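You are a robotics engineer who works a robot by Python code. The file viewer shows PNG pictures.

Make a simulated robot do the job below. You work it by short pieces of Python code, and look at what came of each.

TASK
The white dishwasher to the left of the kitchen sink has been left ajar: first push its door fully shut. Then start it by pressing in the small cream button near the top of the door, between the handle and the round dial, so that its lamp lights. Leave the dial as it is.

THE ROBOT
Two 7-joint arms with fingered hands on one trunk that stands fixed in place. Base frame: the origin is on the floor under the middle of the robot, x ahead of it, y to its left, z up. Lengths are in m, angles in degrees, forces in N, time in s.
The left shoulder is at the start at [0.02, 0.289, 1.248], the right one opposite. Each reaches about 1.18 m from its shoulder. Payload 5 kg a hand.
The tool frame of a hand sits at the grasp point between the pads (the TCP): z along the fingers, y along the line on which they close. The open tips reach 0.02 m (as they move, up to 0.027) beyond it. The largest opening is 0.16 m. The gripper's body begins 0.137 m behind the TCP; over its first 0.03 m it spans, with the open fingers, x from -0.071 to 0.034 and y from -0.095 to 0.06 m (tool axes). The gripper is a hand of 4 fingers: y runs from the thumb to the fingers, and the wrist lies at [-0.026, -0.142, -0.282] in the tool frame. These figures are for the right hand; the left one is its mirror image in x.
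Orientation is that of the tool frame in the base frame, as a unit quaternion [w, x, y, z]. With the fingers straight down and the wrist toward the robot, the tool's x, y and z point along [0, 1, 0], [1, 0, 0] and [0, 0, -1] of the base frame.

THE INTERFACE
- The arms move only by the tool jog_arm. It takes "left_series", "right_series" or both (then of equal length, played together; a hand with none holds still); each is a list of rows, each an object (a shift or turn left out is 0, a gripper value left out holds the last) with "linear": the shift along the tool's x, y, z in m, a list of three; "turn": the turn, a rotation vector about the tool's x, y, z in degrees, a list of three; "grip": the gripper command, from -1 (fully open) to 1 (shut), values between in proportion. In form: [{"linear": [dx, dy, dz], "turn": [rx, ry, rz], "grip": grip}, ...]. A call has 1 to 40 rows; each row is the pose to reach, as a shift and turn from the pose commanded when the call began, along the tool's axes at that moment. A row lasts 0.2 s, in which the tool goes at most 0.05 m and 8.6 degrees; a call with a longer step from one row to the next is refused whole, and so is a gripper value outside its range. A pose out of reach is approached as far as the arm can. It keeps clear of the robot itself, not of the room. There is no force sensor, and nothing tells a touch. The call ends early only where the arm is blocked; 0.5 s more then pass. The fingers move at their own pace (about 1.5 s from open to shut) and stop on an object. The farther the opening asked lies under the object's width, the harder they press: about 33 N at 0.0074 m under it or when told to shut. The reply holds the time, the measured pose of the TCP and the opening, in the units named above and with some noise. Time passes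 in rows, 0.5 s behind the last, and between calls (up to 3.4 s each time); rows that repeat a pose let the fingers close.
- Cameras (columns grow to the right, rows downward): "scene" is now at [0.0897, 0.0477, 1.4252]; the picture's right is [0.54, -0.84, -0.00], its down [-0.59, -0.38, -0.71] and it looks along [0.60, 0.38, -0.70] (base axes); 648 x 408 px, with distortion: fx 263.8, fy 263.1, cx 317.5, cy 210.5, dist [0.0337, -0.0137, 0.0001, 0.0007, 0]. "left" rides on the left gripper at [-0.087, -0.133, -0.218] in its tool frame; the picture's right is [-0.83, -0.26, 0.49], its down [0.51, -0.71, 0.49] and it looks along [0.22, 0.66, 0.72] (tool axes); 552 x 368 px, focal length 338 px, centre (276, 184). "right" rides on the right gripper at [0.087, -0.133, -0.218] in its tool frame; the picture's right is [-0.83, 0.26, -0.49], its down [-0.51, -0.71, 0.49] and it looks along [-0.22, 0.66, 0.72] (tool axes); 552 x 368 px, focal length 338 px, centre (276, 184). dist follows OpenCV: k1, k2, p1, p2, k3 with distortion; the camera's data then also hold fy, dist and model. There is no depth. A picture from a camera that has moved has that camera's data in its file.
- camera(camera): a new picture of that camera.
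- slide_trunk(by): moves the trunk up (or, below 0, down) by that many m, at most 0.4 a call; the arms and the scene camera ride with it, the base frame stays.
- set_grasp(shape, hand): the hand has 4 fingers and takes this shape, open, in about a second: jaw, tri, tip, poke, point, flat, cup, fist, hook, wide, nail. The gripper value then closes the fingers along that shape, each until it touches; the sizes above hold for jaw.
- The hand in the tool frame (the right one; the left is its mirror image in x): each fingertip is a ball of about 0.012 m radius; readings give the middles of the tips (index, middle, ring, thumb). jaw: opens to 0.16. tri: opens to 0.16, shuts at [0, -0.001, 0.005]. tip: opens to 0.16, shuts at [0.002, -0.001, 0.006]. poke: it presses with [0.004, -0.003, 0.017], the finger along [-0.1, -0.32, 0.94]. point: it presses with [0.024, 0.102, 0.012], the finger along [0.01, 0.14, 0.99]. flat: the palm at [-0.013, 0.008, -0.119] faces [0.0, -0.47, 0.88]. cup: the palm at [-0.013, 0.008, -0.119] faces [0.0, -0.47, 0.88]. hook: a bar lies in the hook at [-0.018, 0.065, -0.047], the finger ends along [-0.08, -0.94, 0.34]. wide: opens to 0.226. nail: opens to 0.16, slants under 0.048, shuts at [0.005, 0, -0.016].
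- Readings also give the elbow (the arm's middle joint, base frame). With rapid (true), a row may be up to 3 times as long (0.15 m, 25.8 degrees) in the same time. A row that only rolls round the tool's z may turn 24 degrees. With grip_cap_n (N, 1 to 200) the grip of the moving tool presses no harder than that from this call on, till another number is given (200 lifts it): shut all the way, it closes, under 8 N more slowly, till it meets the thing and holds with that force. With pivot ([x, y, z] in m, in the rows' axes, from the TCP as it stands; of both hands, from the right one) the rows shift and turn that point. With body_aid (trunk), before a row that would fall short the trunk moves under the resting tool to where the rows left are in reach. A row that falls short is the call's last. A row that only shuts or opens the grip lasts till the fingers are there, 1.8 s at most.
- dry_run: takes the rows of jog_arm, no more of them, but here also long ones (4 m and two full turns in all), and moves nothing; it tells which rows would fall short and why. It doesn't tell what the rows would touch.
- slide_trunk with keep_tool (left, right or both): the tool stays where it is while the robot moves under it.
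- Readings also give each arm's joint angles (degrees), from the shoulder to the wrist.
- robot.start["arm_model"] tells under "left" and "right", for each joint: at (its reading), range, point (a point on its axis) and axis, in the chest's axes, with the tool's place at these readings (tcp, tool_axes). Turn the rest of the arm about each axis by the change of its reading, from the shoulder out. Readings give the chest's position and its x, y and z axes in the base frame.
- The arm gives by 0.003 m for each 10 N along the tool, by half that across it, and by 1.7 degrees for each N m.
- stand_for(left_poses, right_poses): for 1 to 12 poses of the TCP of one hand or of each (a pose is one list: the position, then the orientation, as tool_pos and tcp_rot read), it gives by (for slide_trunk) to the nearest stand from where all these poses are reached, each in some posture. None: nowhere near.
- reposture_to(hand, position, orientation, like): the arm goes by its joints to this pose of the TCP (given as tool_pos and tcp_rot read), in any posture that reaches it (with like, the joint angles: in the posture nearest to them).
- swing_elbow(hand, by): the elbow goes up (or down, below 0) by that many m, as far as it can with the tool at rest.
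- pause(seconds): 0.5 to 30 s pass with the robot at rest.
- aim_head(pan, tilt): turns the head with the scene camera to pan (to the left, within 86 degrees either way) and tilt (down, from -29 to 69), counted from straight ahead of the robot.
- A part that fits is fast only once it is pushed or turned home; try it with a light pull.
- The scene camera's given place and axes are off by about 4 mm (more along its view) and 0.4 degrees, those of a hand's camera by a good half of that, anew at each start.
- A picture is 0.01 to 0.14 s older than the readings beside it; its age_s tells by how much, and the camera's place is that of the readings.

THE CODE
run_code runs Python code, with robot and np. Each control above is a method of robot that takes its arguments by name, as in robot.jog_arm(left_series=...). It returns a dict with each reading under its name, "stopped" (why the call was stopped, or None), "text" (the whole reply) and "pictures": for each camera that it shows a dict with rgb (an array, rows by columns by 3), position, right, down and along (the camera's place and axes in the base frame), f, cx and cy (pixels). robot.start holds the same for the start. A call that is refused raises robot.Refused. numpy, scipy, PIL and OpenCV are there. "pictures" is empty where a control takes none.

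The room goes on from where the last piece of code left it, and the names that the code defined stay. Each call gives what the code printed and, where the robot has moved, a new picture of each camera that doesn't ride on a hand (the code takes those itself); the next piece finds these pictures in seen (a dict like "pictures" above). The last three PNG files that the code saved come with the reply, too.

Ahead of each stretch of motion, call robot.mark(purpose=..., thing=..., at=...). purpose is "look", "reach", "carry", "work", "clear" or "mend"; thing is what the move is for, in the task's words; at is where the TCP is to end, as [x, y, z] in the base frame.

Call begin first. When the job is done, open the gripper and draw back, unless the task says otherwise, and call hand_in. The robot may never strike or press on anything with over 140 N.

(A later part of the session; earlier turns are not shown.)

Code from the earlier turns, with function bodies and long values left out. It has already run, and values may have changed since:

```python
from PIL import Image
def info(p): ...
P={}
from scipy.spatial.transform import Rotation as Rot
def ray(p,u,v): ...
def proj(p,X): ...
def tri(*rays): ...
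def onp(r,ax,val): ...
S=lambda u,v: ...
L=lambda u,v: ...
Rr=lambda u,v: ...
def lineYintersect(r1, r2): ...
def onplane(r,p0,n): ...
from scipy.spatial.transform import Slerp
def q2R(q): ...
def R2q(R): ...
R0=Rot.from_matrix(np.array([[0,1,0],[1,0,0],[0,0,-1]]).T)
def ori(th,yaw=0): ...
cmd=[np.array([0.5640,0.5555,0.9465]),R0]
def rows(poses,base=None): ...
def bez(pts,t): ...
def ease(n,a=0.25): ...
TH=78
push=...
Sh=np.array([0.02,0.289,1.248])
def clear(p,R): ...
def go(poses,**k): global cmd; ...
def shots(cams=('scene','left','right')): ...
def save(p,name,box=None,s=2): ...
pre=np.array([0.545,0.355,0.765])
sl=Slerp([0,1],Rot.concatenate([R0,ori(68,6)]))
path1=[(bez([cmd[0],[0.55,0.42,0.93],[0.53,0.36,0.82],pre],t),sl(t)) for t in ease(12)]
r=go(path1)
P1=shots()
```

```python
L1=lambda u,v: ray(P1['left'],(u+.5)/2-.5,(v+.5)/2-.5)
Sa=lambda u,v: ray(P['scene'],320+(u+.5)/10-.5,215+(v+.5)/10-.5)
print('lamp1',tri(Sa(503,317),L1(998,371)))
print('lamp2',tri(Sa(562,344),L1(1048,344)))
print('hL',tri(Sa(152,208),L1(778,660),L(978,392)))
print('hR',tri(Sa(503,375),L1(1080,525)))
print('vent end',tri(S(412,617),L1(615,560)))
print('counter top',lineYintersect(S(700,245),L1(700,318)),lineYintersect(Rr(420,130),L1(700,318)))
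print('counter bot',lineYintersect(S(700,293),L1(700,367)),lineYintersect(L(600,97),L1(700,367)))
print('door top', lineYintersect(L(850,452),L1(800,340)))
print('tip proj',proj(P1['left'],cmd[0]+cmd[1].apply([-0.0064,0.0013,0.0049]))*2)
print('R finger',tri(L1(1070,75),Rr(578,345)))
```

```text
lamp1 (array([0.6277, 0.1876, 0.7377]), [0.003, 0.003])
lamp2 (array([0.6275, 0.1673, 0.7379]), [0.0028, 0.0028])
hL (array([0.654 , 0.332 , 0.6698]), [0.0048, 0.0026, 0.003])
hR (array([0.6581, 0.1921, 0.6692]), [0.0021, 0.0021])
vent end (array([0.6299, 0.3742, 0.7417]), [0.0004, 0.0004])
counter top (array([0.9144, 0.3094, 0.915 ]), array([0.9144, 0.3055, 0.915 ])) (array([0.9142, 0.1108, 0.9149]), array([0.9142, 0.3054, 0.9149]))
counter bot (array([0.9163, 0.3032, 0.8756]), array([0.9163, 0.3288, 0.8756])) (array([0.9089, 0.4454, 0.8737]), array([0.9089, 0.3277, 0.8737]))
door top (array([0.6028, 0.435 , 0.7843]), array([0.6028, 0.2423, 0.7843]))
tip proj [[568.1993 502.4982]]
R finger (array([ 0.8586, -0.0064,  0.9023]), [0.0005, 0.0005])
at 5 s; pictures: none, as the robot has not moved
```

```python
tipc=np.array([-0.0064,0.0013,0.0049])
H=np.array([0.95,0.11])
def tip_on_door(phi,y=0.35):
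    a=np.radians(phi); lx,lz=-0.023-0.012,0.692
    return np.array([H[0]+lx*np.cos(a)-lz*np.sin(a),y,H[1]+lx*np.sin(a)+lz*np.cos(a)])
poses=[]
c0=cmd[0]+cmd[1].apply(tipc); c1=tip_on_door(25.3)
for t in [0.12,0.35,0.6,0.82,1.0]:
    c=bez([c0,c0+[0.025,0,-0.035],c1-[0.035,0,0.008],c1],t); R=ori(68,6); poses.append((c-R.apply(tipc),R))
for phi in [24,22.3,20.3,18.2,16.1,14,11.9,9.8,7.8,6,4.5,3.3,2.3,1.5,0.9,0.4]:
    R=ori(68+(25.3-phi)/25*11,6*phi/25.3); poses.append((tip_on_door(phi)-R.apply(tipc),R))
for p,R in poses: print(p)
d=robot.dry_run(left_series=rows(poses)); print(d['text'])
if 'every row is in reach' in d['text']:
    robot.mark(purpose='work',thing='dishwasher door',at=poses[-1][0].tolist())
    r=go(poses)
    P2=shots(); save(P2['left'],'left.png'); save(P2['right'],'right.png'); save(P2['scene'],'scene.png',(280,100,520,320),5)
```

```text
[0.5535 0.355  0.7532]
[0.568  0.3552 0.7352]
[0.5837 0.3555 0.7231]
[0.6001 0.3558 0.7193]
[0.617  0.3558 0.7213]
[0.6309 0.3559 0.7285]
[0.6494 0.3559 0.7375]
[0.6715 0.356  0.7473]
[0.6951 0.356  0.7568]
[0.719  0.356  0.7654]
[0.7432 0.3561 0.7732]
[0.7677 0.3561 0.78  ]
[0.7924 0.3562 0.786 ]
[0.8161 0.3562 0.7908]
[0.8376 0.3563 0.7944]
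[0.8556 0.3563 0.7969]
[0.8701 0.3563 0.7986]
[0.8821 0.3564 0.7998]
[0.8918 0.3564 0.8006]
[0.8991 0.3564 0.801 ]
[0.9051 0.3564 0.8014]
every row is in reach
left fingertips at the last pose, as now bent (base frame): [[0.909, 0.349, 0.801], [0.831, 0.371, 0.809], [0.816, 0.4, 0.807], [0.839, 0.344, 0.808]]
stopped None
time_s: 9.9
left_tool_pos: [0.8884, 0.356, 0.8048]
left_tcp_rot: [0.458, 0.544, 0.542, 0.449]
left_finger_gap: 0.0
left_shape: poke
left_fingertips: [[-0.0061, -0.0046, 0.0021], [0.0165, -0.0062, -0.0729], [0.0452, -0.0113, -0.0869], [-0.0106, -0.0061, -0.0648]]
left_joint angles: [60.8, 31.8, 58.9, 59.0, -60.3, 84.6, -20.2]
left_elbow: [0.3545, 0.4995, 1.0381]
right_tool_pos: [0.7632, -0.0189, 0.9084]
right_tcp_rot: [0.0, 0.708, 0.707, -0.001]
left joints allow a turn about the tool's z of: [200.0, -290.0]
trunk travel left (down, up): [-0.25, 0.44]
chest position: [0.0034, 0.0021, 1.2525]
cmd [0.9051 0.3564 0.8014] [0.449 0.545 0.546 0.45 ]
at 10 s; pictures: scene, left.png, right.png, scene.png
```

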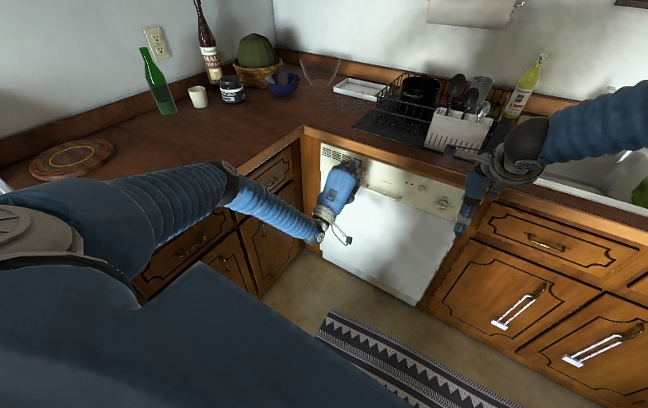

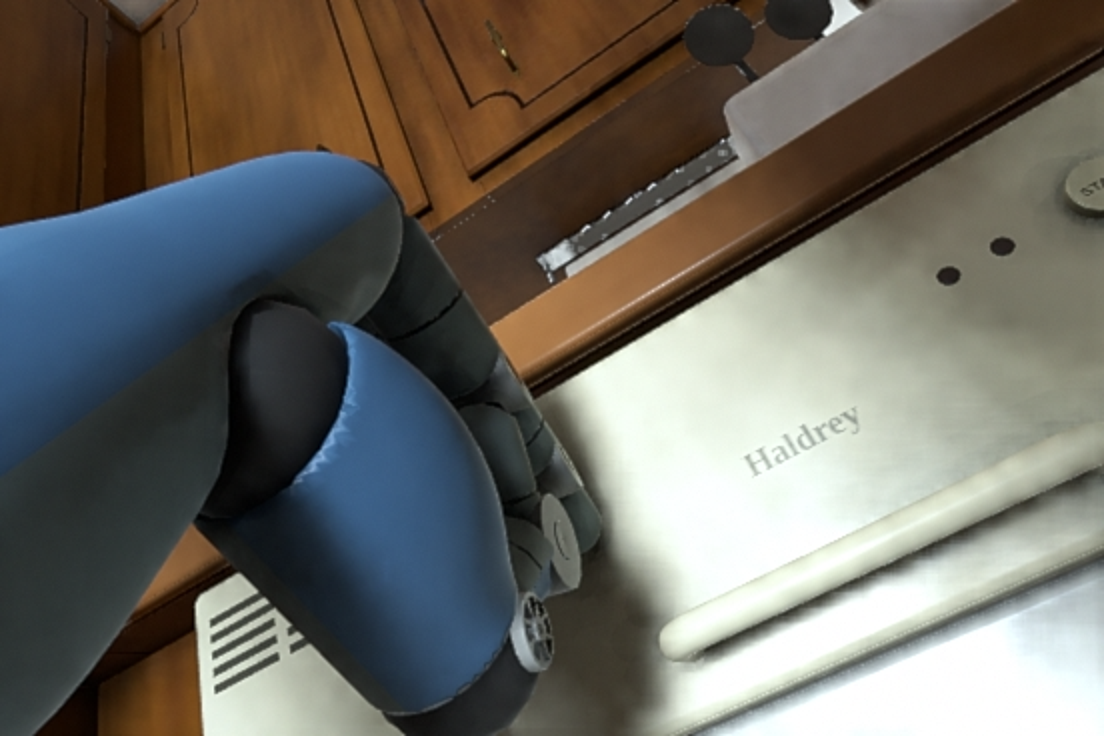

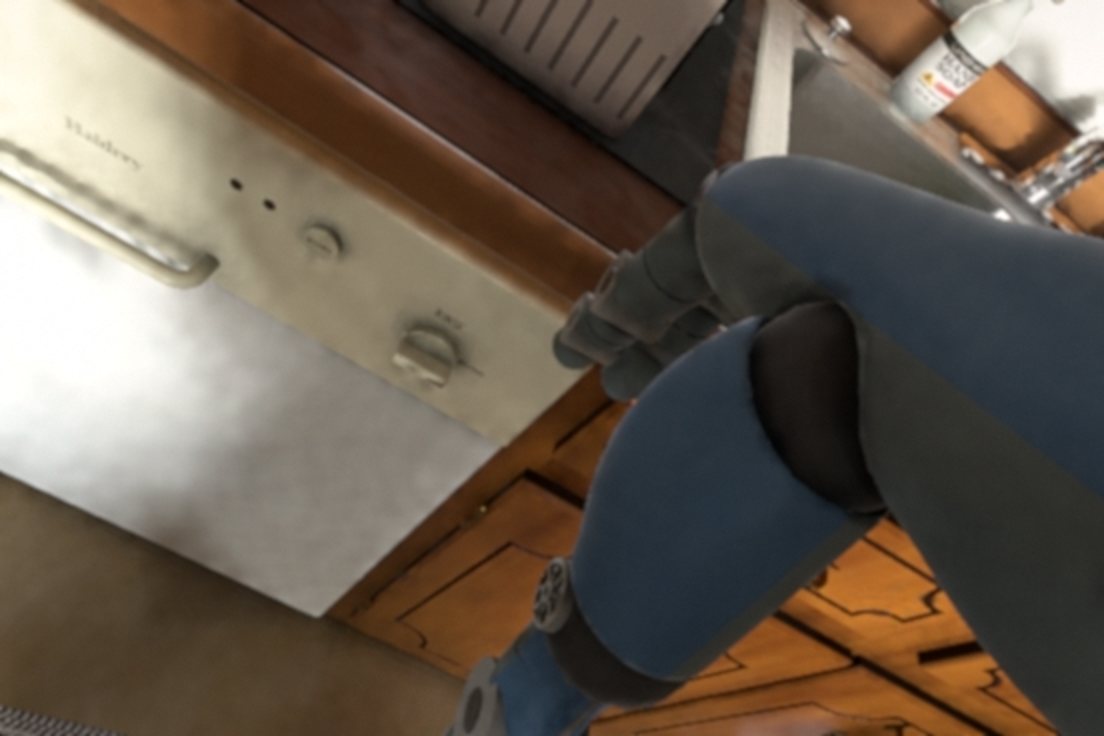

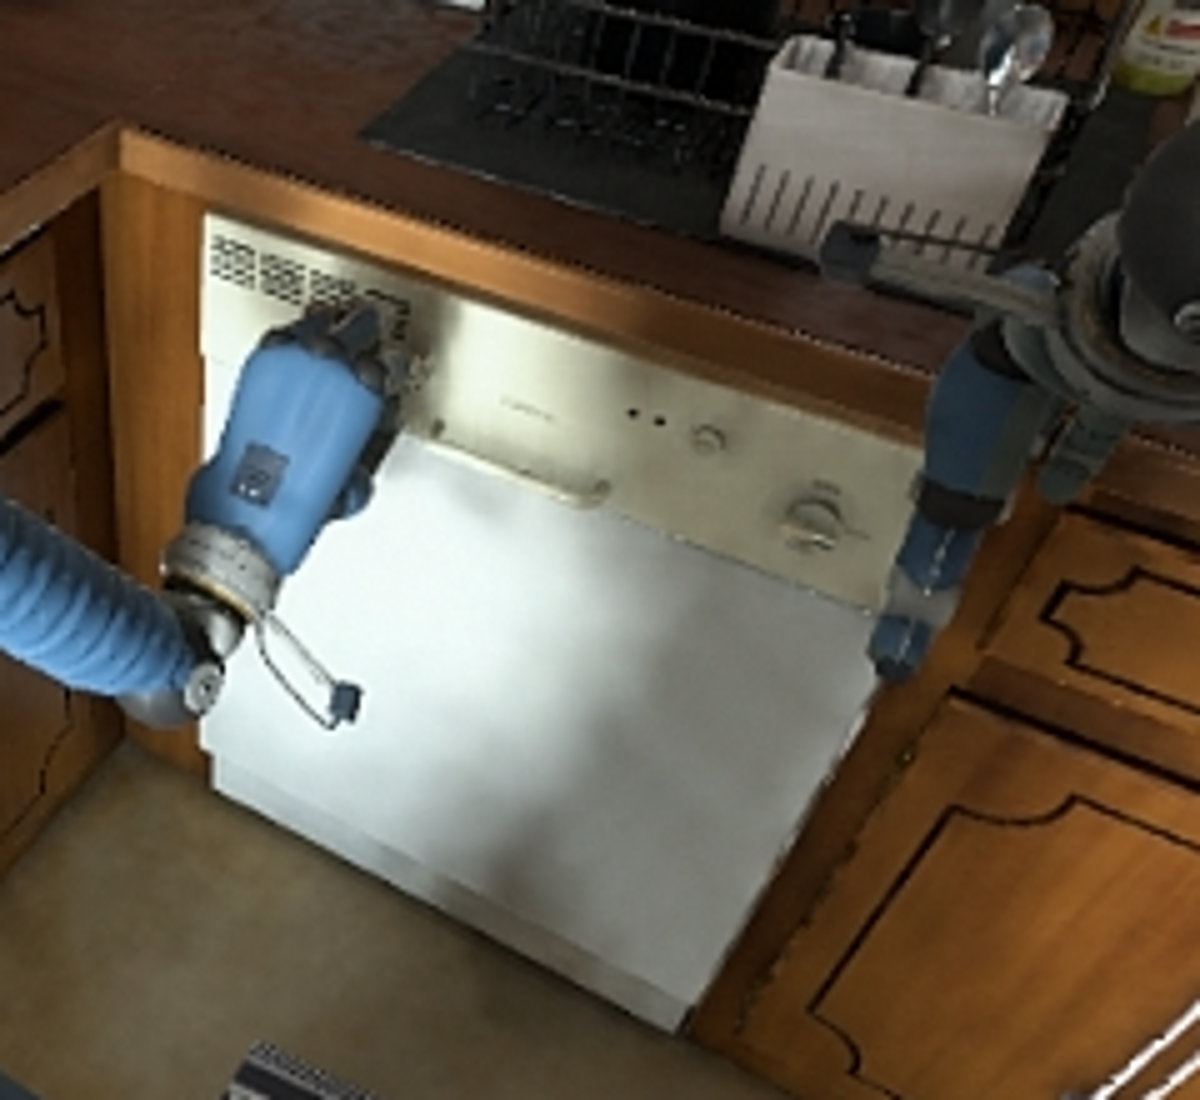

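```python
def mk(p,x0=0,y0=0,s=2): return lambda u,v: ray(p,x0+(u+.5)/s-.5,y0+(v+.5)/s-.5)
S2=mk(P2['scene'],280,100,5);L2=mk(P2['left']);R2=mk(P2['right'])
print('lamp1',tri(S2(633,413),L2(948,276),R2(236,184)),tri(L2(948,276),R2(236,184)))
print('lamp2',tri(S2(659,421),L2(1002,246),R2(269,205)),tri(L2(1002,246),R2(269,205)))
print('btn',tri(S2(707,440),L2(1098,185),R2(321,242)),tri(L2(1098,185),R2(321,242)))
print('H',tri(L2(752,463),R2(70,124)))
print('hL',tri(S2(438,430),L2(690,648),R2(8,150)))
print('counter bot',lineYintersect(L2(800,218),R2(400,190)))
print('door top',lineYintersect(L2(800,243),R2(400,219)))
print('panel bottom',lineYintersect(L2(900,641),R2(400,392)))
for q in [(205,212),(201,280),(199,352),(204,360),(201,450),(199,745),(212,755),(212,787)]: print(q,onp(S2(*q),1,0.557))
print('vent',tri(S2(213,238),L2(210,620)), 'TL',tri(S2(205,212),L2(195,598)))
save(P2['scene'],'a.png',(300,125,360,275),9)
save(P2['right'],'b.png',(130,60,330,330),4)
```

```text
lamp1 (array([0.9049, 0.1859, 0.8202]), [0.0012, 0.0017, 0.0007]) (array([0.9045, 0.1856, 0.8198]), [0.0011, 0.0011])
lamp2 (array([0.9045, 0.1661, 0.8204]), [0.0022, 0.0021, 0.0006]) (array([0.9039, 0.1654, 0.8197]), [0.0011, 0.0011])
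btn (array([0.9003, 0.1313, 0.8213]), [0.0016, 0.0015, 0.001]) (array([0.8995, 0.1313, 0.8205]), [0.0009, 0.0009])
H (array([0.9044, 0.2803, 0.7912]), [0.0004, 0.0004])
hL (array([0.906 , 0.3281, 0.7402]), [0.0036, 0.0037, 0.0072])
counter bot (array([0.9101, 0.2116, 0.8775]), array([0.9101, 0.1067, 0.8775]))
door top (array([0.9054, 0.2186, 0.864 ]), array([0.9054, 0.0996, 0.864 ]))
panel bottom (array([0.9066, 0.2671, 0.7183]), array([0.9066, 0.0464, 0.7183]))
(205, 212) [0.9045 0.557  0.8726]
(201, 280) [0.8991 0.557  0.8111]
(199, 352) [0.8967 0.557  0.7385]
(204, 360) [0.9052 0.557  0.7247]
(201, 450) [0.9013 0.557  0.6226]
(199, 745) [0.9018 0.557  0.1653]
(212, 755) [0.9322 0.557  0.1116]
(212, 787) [0.9337 0.557  0.0432]
vent (array([0.9062, 0.5526, 0.8483]), [0.0023, 0.0023]) TL (array([0.9103, 0.5645, 0.8662]), [0.0036, 0.0036])
at 10 s; pictures: a.png, b.png
```

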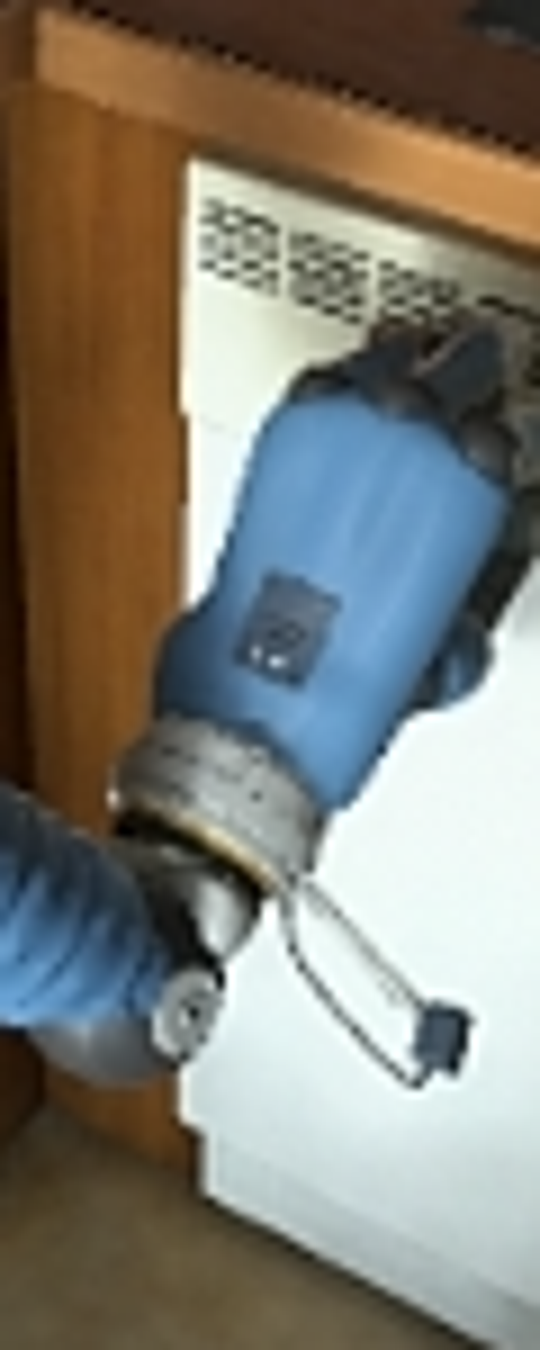

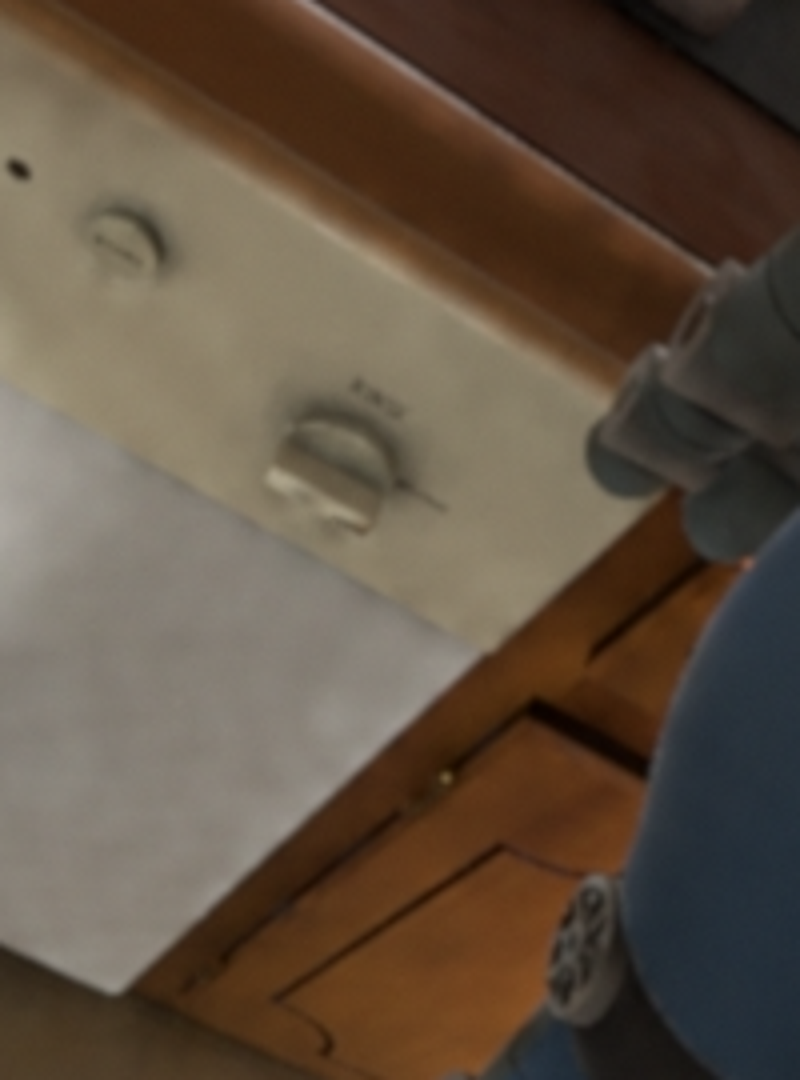

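```python
from scipy.ndimage import map_coordinates
def avg(c,n=4):
    ps=[robot.camera(camera=c)['pictures'][c] for _ in range(n)]
    p=dict(ps[0]); p['rgb']=np.mean([q['rgb'] for q in ps],0).astype(np.uint8)
    for k in ['position','right','down','along']: p[k]=np.mean([q[k] for q in ps],0)
    return p
ps=avg('scene')
def edge(p,y,zs,x0,x1,ch=2):
    out=[]
    for z in zs:
        xs=np.linspace(x0,x1,121); uv=proj(p,np.c_[xs,np.full(121,y),np.full(121,z)])
        v=map_coordinates(p['rgb'][...,ch].astype(float),[uv[:,1],uv[:,0]],order=1)
        lo,hi=v[:15].mean(),v[-15:].mean(); i=np.argmax(v>(lo+hi)/2); out.append((z,xs[i],lo,hi))
    return np.array(out)
print(edge(ps,0.56,np.arange(0.16,0.87,0.03),0.88,0.93))
pl=avg('left'); pr=avg('right')
save(pl,'left.png',(430,70,552,170),8)
```

```text
[[  0.16     0.9071  25.4016 215.4143]
 [  0.19     0.9058  29.7948 220.2783]
 [  0.22     0.905   43.307  131.3089]
 [  0.25     0.8833  90.4384  90.6356]
 [  0.28     0.88   188.8435 133.5886]
 [  0.31     0.88   120.0396  35.8648]
 [  0.34     0.9254  80.7778 117.422 ]
 [  0.37     0.9113  24.0492  94.6935]
 [  0.4      0.88    31.767   19.2914]
 [  0.43     0.9146  62.9265 165.1825]
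 [  0.46     0.8921  21.7115 156.1176]
 [  0.49     0.8958  67.4498 124.4999]
 [  0.52     0.8896  65.8928  85.5392]
 [  0.55     0.9008  32.3292  95.1089]
 [  0.58     0.9021  41.3598  88.618 ]
 [  0.61     0.9096  43.5982 248.0641]
 [  0.64     0.9096  36.2302 245.8793]
 [  0.67     0.9113  37.2733 243.3532]
 [  0.7      0.9117  38.2467 242.1475]
 [  0.73     0.9062  36.5204 238.0151]
 [  0.76     0.9033  33.1003 233.396 ]
 [  0.79     0.9033  28.619  231.7571]
 [  0.82     0.9029  32.334  172.4111]
 [  0.85     0.9071  29.6476 209.673 ]]
at 10 s; pictures: left.png
```

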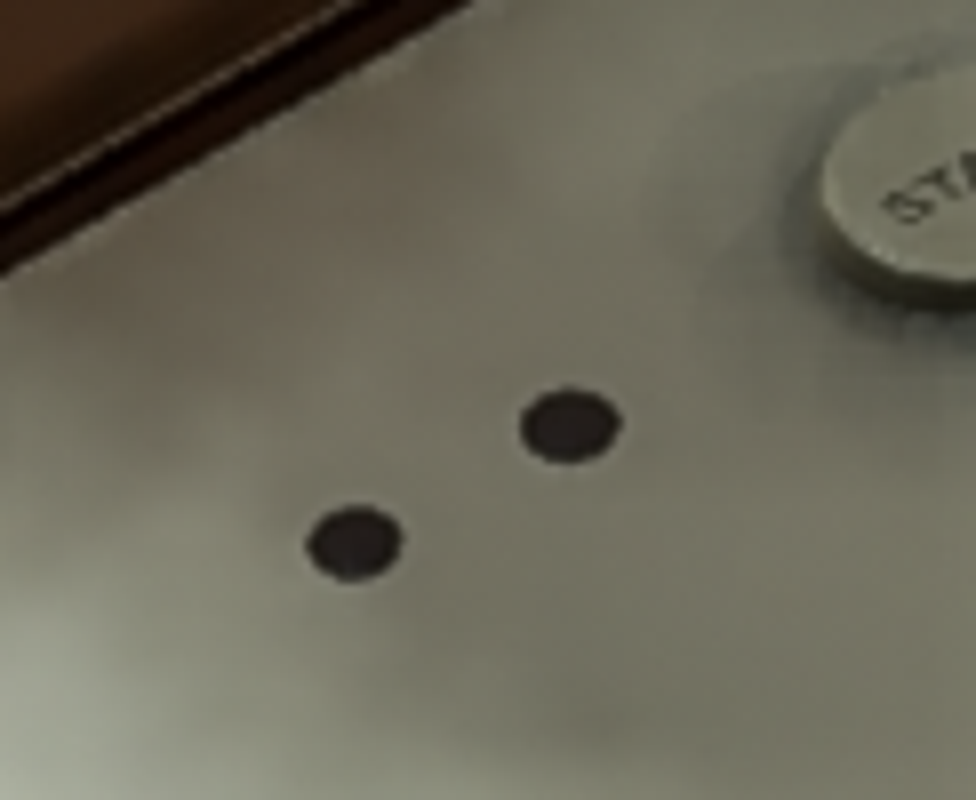

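```python
B=np.array([0.8990,0.1308,0.8207])
Rb=ori(79,0)
endp=B-[0.012+0.02,0,0]-Rb.apply(tipc)
p0=cmd[0].copy()
poses=[(p0+[-0.012,0,0],Rb),(p0+[-0.030,-0.002,0.001],Rb)]
st=poses[-1][0]
for t in [0.1,0.22,0.35,0.48,0.61,0.74,0.86,0.95,1]:
    poses.append((bez([st,st+[-0.04,-0.02,0.006],endp+[-0.025,0.03,0],endp],t),Rb))
for p,R in poses: print(p)
d=robot.dry_run(left_series=rows(poses)); print(d['text'])
if 'every row is in reach' in d['text']:
    robot.mark(purpose='reach',thing='small cream start button',at=endp.tolist())
    r=go(poses)
    P3=shots(); save(P3['left'],'left.png'); save(P3['right'],'right.png',(60,30,280,220),5); save(P3['scene'],'scene.png',(280,100,520,320),5)
```

```text
[0.8931 0.3564 0.8014]
[0.8751 0.3544 0.8024]
[0.8643 0.3443 0.8044]
[0.8546 0.3228 0.807 ]
[0.8477 0.2915 0.8101]
[0.8444 0.2553 0.8132]
[0.8444 0.218  0.816 ]
[0.8475 0.1834 0.8182]
[0.8529 0.1571 0.8197]
[0.8584 0.1427 0.8203]
[0.8619 0.1372 0.8204]
every row is in reach
left fingertips at the last pose, as now bent (base frame): [[0.863, 0.13, 0.814], [0.788, 0.152, 0.827], [0.773, 0.181, 0.825], [0.796, 0.125, 0.826]]
stopped None
time_s: 13.2
left_tool_pos: [0.8625, 0.1352, 0.8191]
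left_tcp_rot: [0.45, 0.545, 0.546, 0.45]
left_finger_gap: 0.0
left_shape: poke
left_fingertips: [[-0.006, 0.0013, 0.0045], [0.0165, -0.0062, -0.0729], [0.0452, -0.0113, -0.0869], [-0.0111, -0.0045, -0.0656]]
left_joint angles: [60.5, 19.6, 62.6, 68.1, -55.3, 90.2, -40.6]
left_elbow: [0.3875, 0.4103, 1.0236]
right_tool_pos: [0.766, -0.0184, 0.9088]
right_tcp_rot: [-0.001, 0.708, 0.707, -0.002]
left joints allow a turn about the tool's z of: [170.0, -270.0]
trunk travel left (down, up): [-0.25, 0.44]
chest position: [0.0095, 0.0004, 1.2533]
cmd [0.8619 0.1372 0.8204] [0.45  0.546 0.546 0.45 ]
at 13 s; pictures: scene, left.png, right.png, scene.png
```

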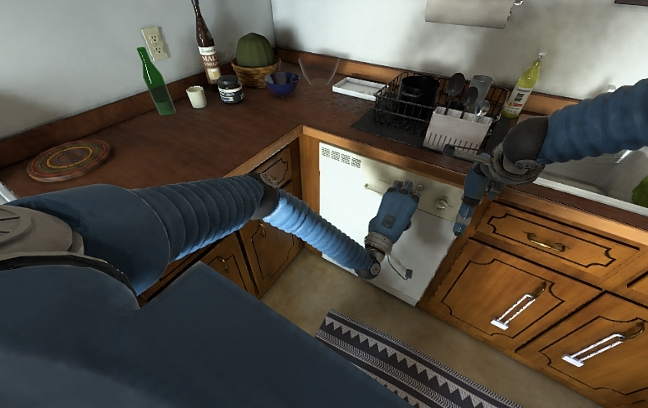

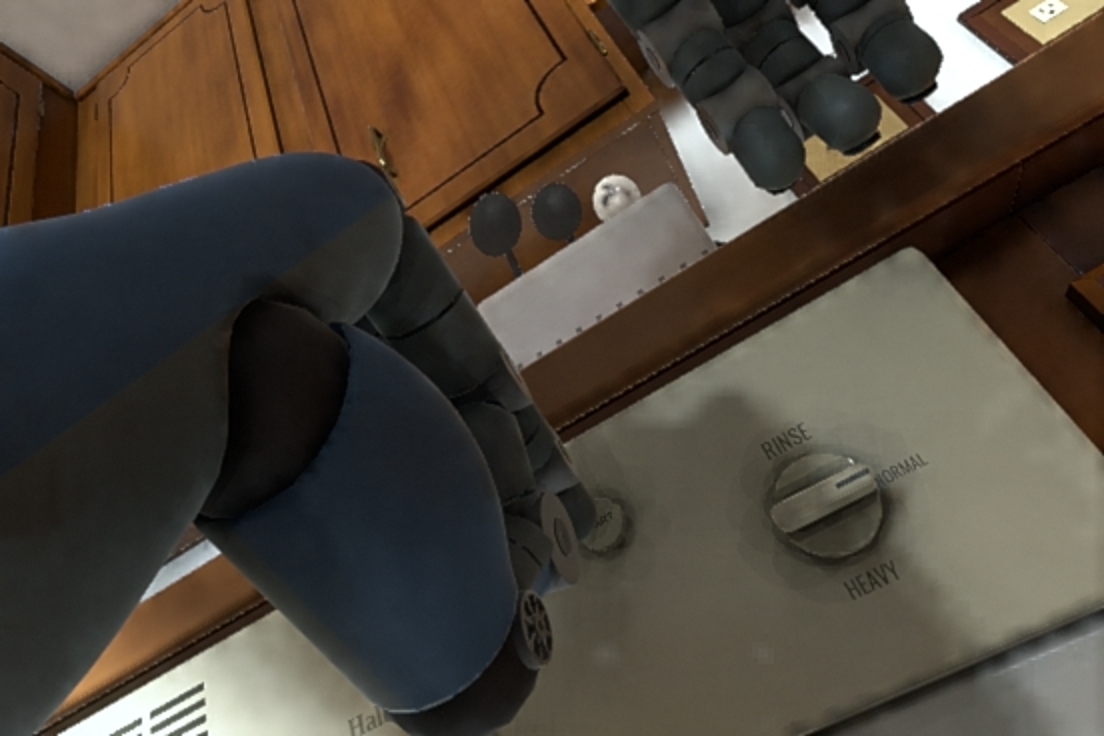

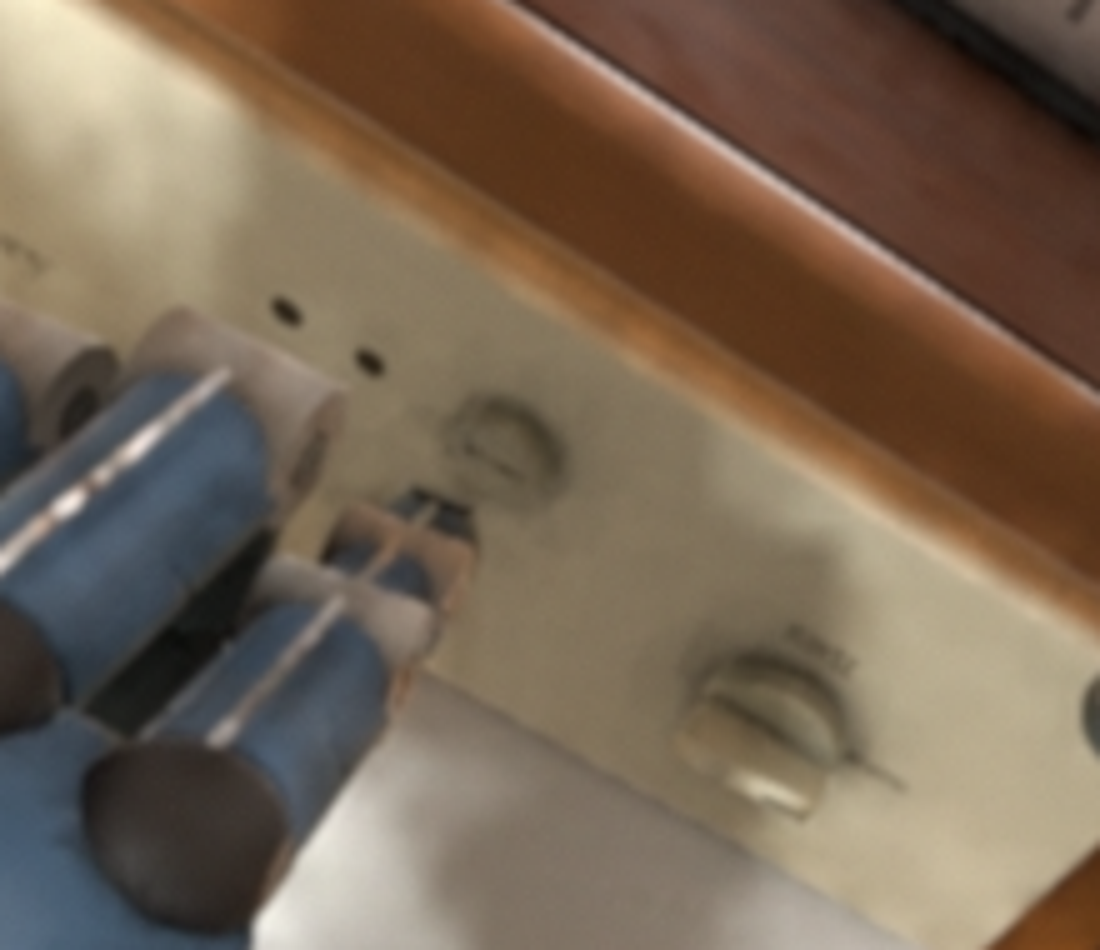

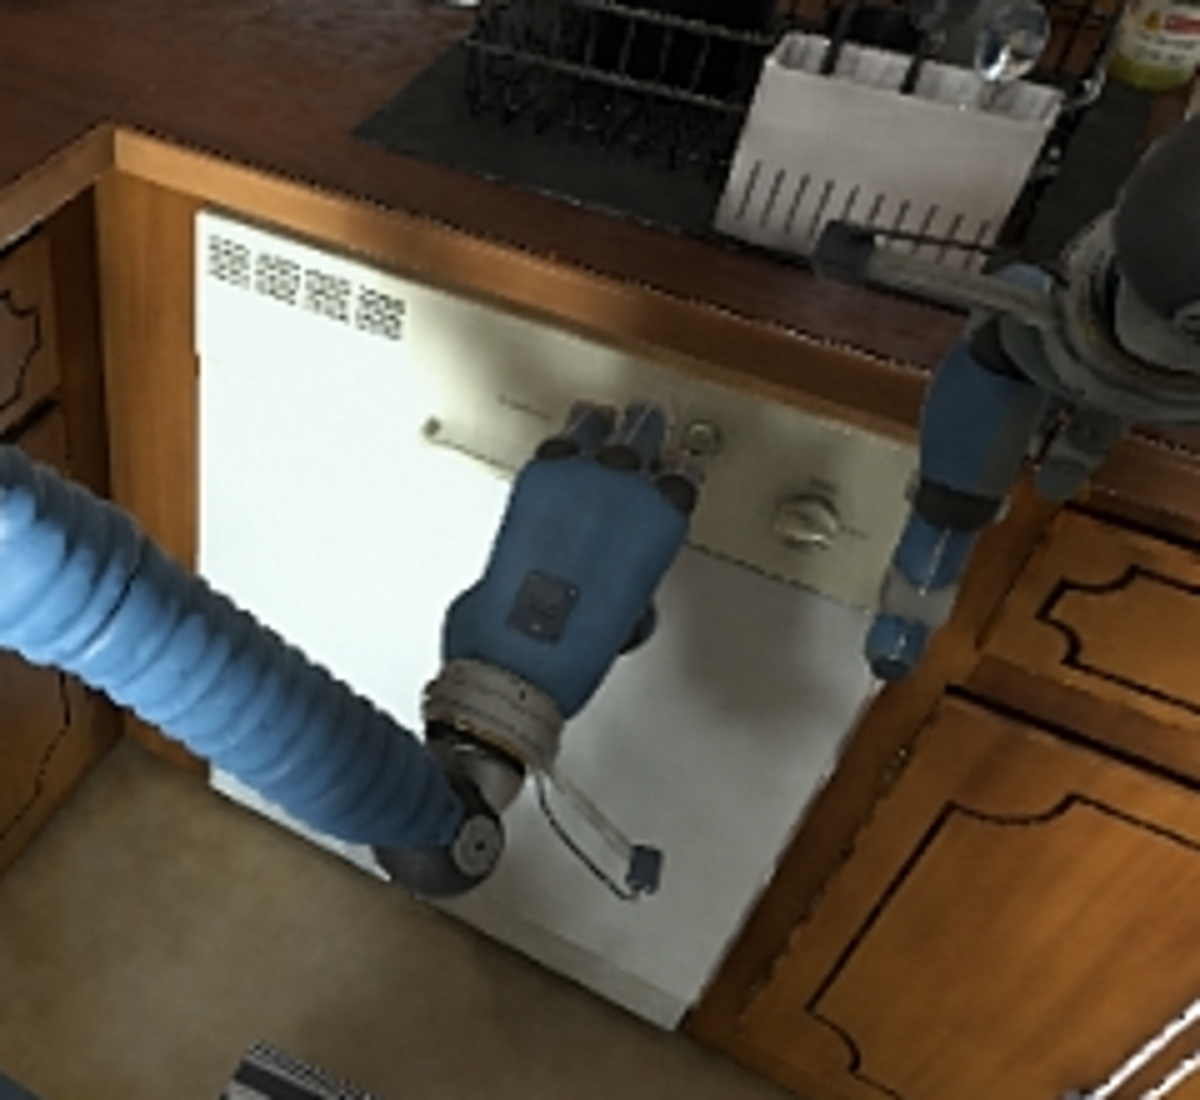

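```python
S3=mk(P3['scene'],280,100,5);L3=mk(P3['left']);R3=mk(P3['right'],60,30,5)
print('btn',tri(L3(599,524),R3(495,458)),tri(L3(599,524),R3(495,458),S3(701,438)))
print('lamps',onp(R3(287,311),2,0.82),onp(R3(370,361),2,0.82),'before',onp(R2(236,184),2,0.82),onp(R2(269,205),2,0.82))
print('door top',lineYintersect(L3(700,370),R3(700,400)))
c=np.array(r['left_tool_pos'])+q2R(r['left_tcp_rot']).apply(r['left_fingertips'][0]); print('tip',c)
print((proj(P3['right'],[c,c+[0.012,0,0]])-[60,30]+.5)*5,(proj(P3['left'],[c,c+[0.012,0,0]])+.5)*2)
save(P3['left'],'left.png',(250,220,340,300),10)
```

```text
btn (array([0.9006, 0.132 , 0.8178]), [0.001, 0.001]) (array([0.9023, 0.1327, 0.8188]), [0.0012, 0.0022, 0.0023])
lamps [0.9039 0.186  0.82  ] [0.9039 0.1662 0.82  ] before [0.9048 0.1867 0.82  ] [0.9042 0.1664 0.82  ]
door top (array([0.9075, 0.0606, 0.8609]), array([0.9075, 0.0991, 0.8609]))
tip [0.8672 0.1292 0.8195]
[[437.8293 553.5637]
 [465.711  519.373 ]] [[570.3627 505.1144]
 [582.2352 510.367 ]]
at 13 s; pictures: left.png
```

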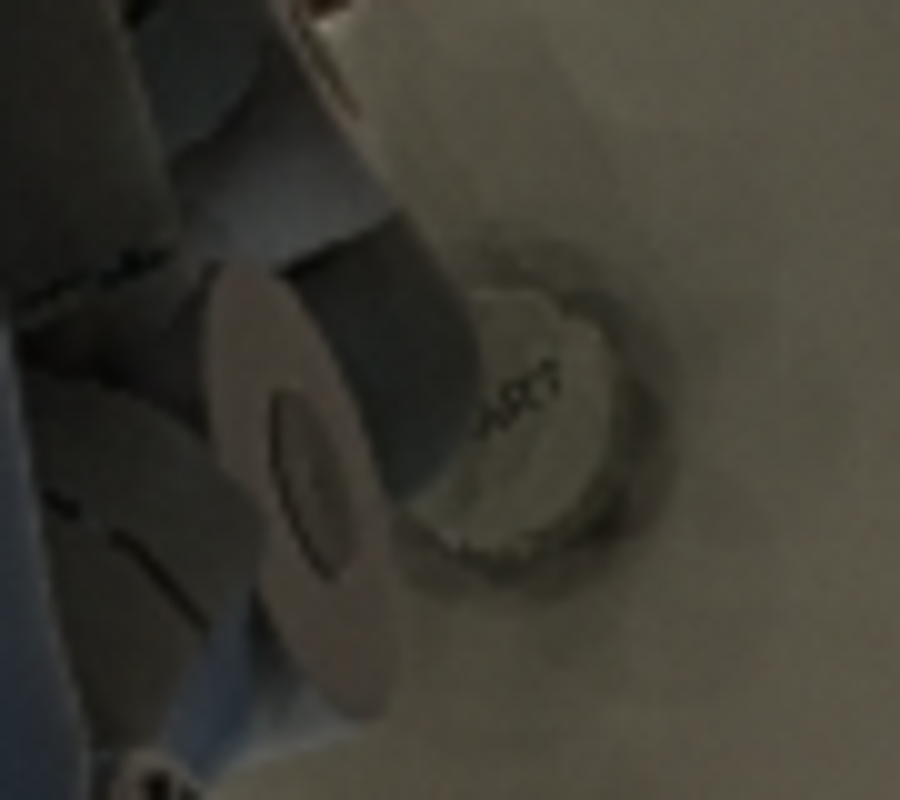

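```python
tgt=np.array([0.8895,0.1392,0.8206])
poses=[(np.array([x,tgt[1],tgt[2]]),Rb) for x in [0.869,0.876,0.881,0.8855,0.8895]]
robot.mark(purpose='work',thing='small cream start button',at=tgt.tolist())
r=go(poses)
P4=shots(('right','left')); save(P4['left'],'left.png'); save(P4['right'],'right.png',(60,30,280,220),5)
```

```text
stopped None
time_s: 14.9
left_tool_pos: [0.8838, 0.1383, 0.8216]
left_tcp_rot: [0.452, 0.545, 0.544, 0.45]
left_finger_gap: 0.0
left_shape: poke
left_fingertips: [[-0.0061, -0.0025, 0.0034], [0.0165, -0.0062, -0.0729], [0.0452, -0.0113, -0.0869], [-0.0111, -0.0045, -0.0656]]
left_joint angles: [60.9, 18.0, 62.5, 63.7, -54.5, 87.9, -38.2]
left_elbow: [0.3909, 0.3977, 1.0215]
right_tool_pos: [0.7658, -0.018, 0.9088]
right_tcp_rot: [-0.001, 0.708, 0.707, -0.002]
left joints allow a turn about the tool's z of: [170.0, -100.0]
trunk travel left (down, up): [-0.25, 0.44]
chest position: [0.0084, 0.0001, 1.2532]
cmd [0.8895 0.1392 0.8206] [0.45  0.546 0.546 0.45 ]
at 15 s; pictures: scene, left.png, right.png
```

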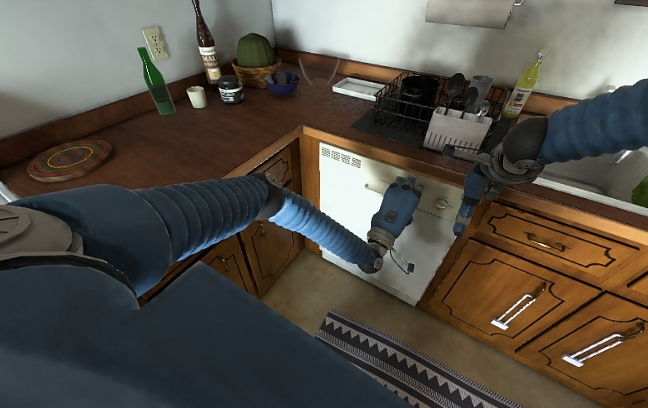

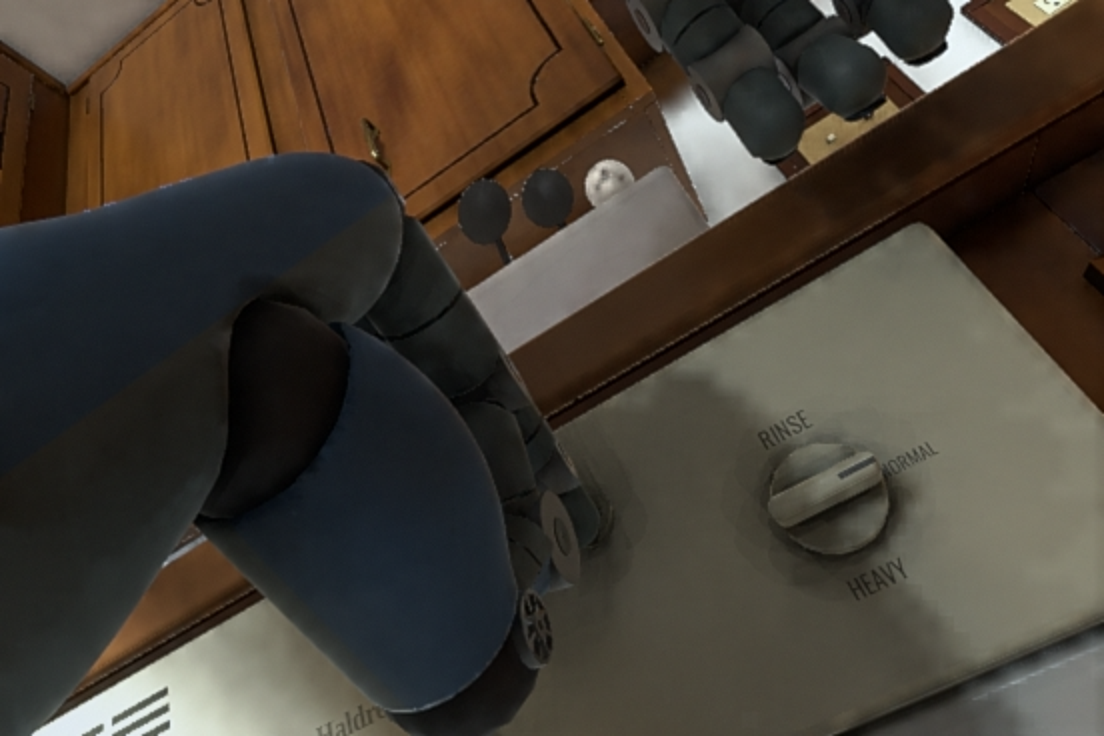

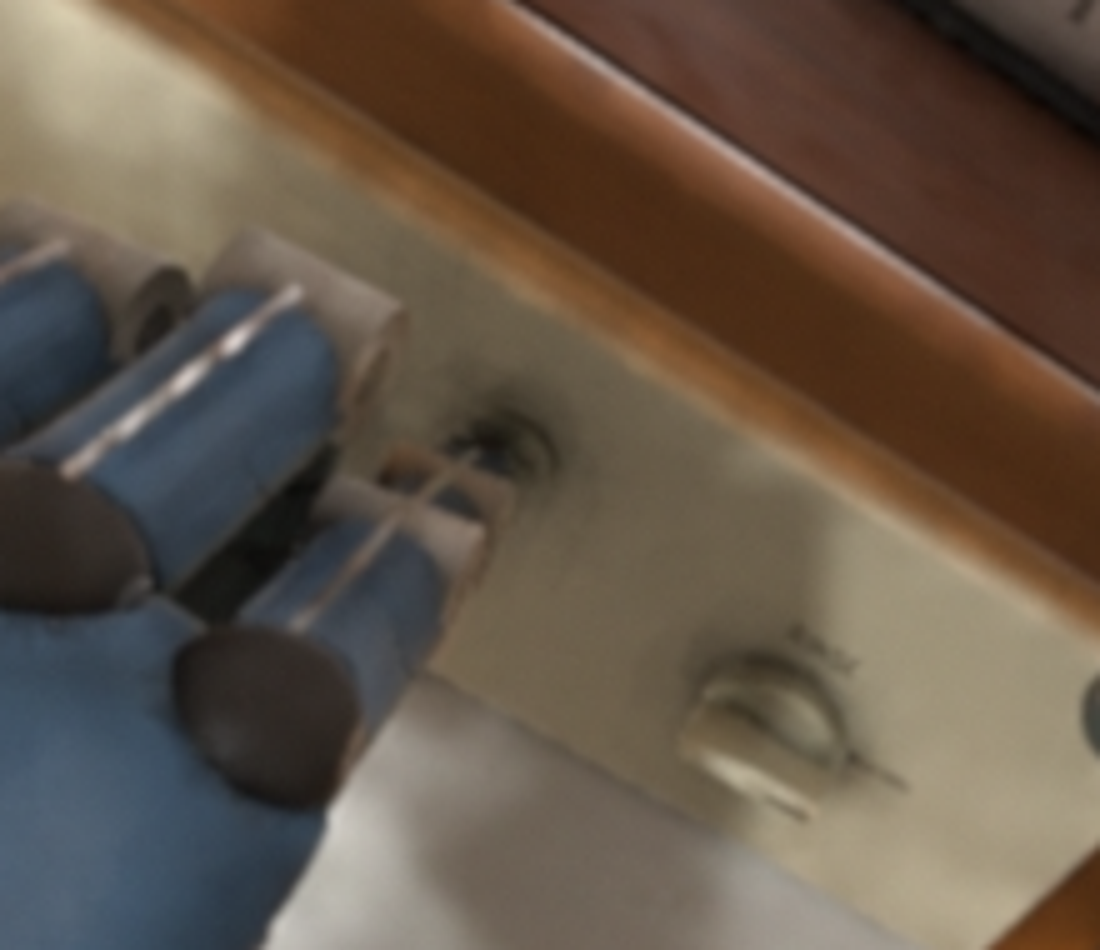

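```python
pr4=avg('right',6); ps4=avg('scene',6); pl4=avg('left',4)
a=Image.fromarray(P2['right']['rgb']).crop((135,100,185,145)).resize((600,540),Image.BICUBIC)
b=Image.fromarray(pr4['rgb']).crop((135,100,185,145)).resize((600,540),Image.BICUBIC)
im=Image.new('RGB',(1200,540));im.paste(a,(0,0));im.paste(b,(600,0));im.save('a.png')
save(ps4,'b.png',(385,160,455,220),12)
q=dict(pl4);q['rgb']=np.clip(pl4['rgb']*2.2,0,255).astype(np.uint8);save(q,'left.png',(250,220,340,300),10)
```

```text
at 15 s; pictures: a.png, b.png, left.png
```

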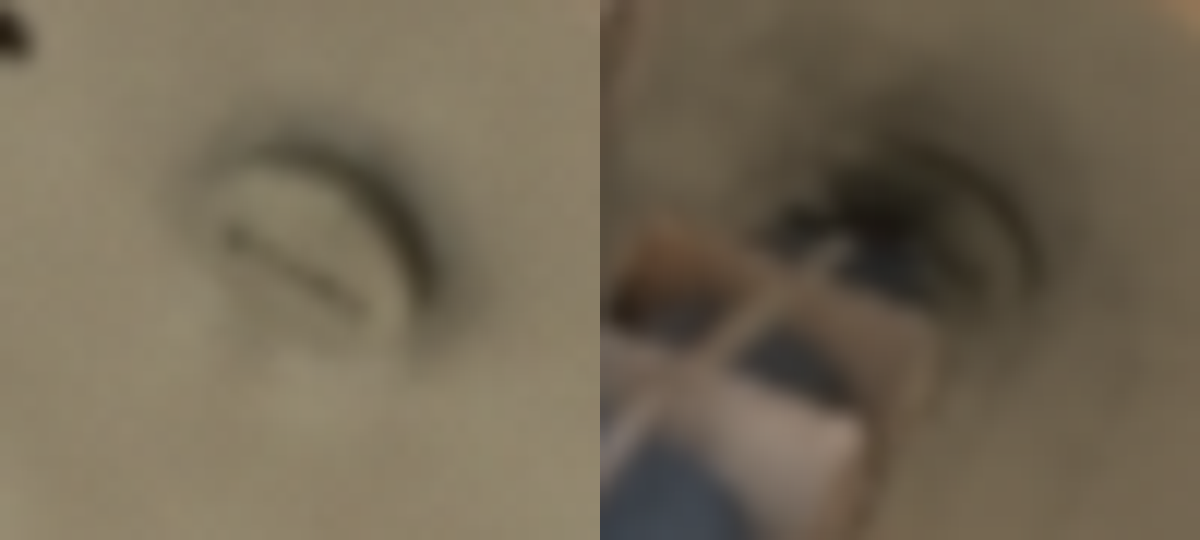

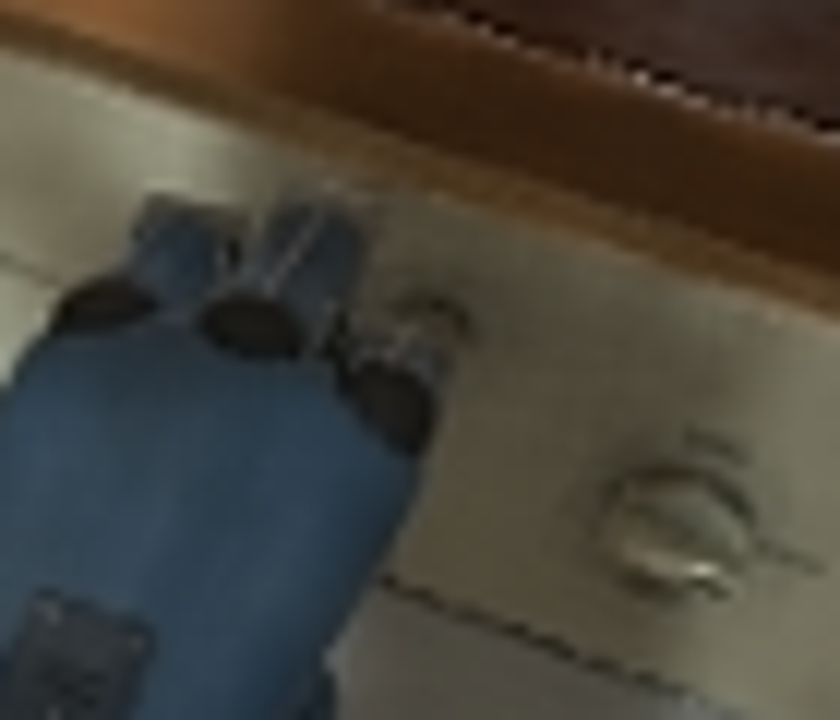

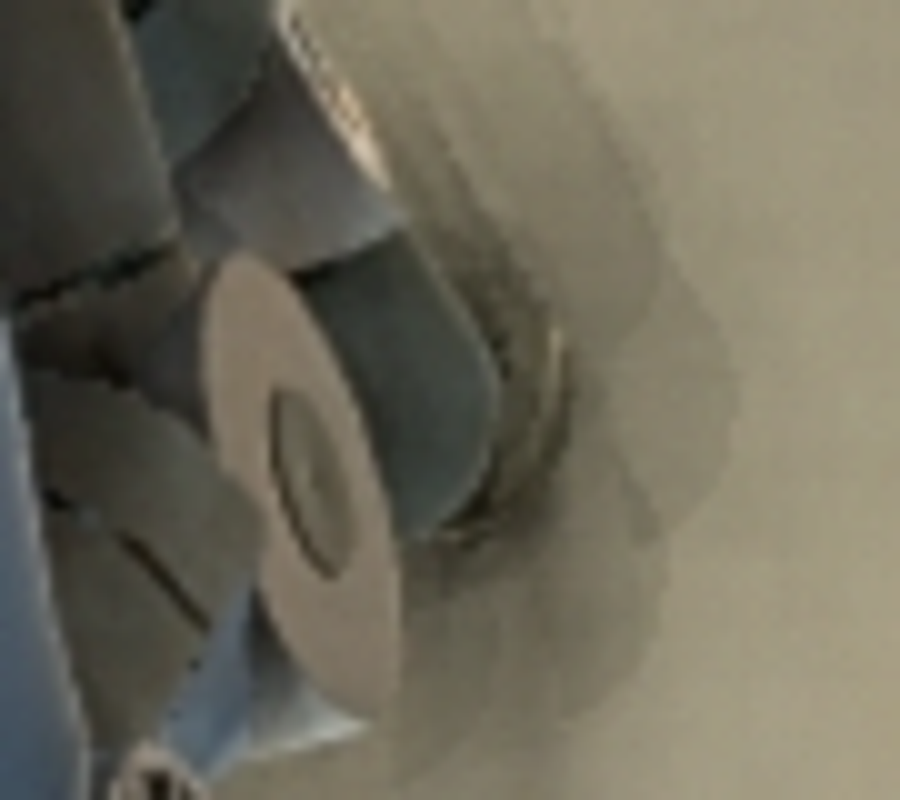

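```python
p0=cmd[0].copy()
poses=[(p0+[-d,max(0,d-0.03)*0.5,0],Rb) for d in [0.012,0.032,0.06,0.09,0.118,0.138,0.148]]
d=robot.dry_run(left_series=rows(poses)); print(d['text'])
robot.mark(purpose='clear',thing='small cream start button',at=poses[-1][0].tolist())
r=go(poses)
P5=shots(); save(P5['left'],'left.png'); save(P5['right'],'right.png',(60,30,280,220),5); save(P5['scene'],'scene.png',(280,100,520,320),5)
```

```text
every row is in reach
left fingertips at the last pose, as now bent (base frame): [[0.744, 0.191, 0.816], [0.667, 0.213, 0.828], [0.653, 0.242, 0.825], [0.675, 0.186, 0.827]]
stopped None
time_s: 17.9
left_tool_pos: [0.741, 0.1983, 0.8188]
left_tcp_rot: [0.45, 0.545, 0.546, 0.45]
left_finger_gap: 0.0
left_shape: poke
left_fingertips: [[-0.0051, 0.0013, 0.0052], [0.0165, -0.0062, -0.0729], [0.0452, -0.0113, -0.0869], [-0.0111, -0.0045, -0.0656]]
left_joint angles: [60.2, 31.4, 57.3, 89.0, -60.9, 101.4, -46.4]
left_elbow: [0.3541, 0.4982, 1.0356]
right_tool_pos: [0.766, -0.0181, 0.9088]
right_tcp_rot: [-0.001, 0.708, 0.707, -0.002]
left joints allow a turn about the tool's z of: [180.0, -360.0]
trunk travel left (down, up): [-0.25, 0.44]
chest position: [0.0087, 0.0009, 1.2506]
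cmd [0.7415 0.1982 0.8206] [0.45  0.546 0.546 0.45 ]
at 18 s; pictures: scene, left.png, right.png, scene.png
```

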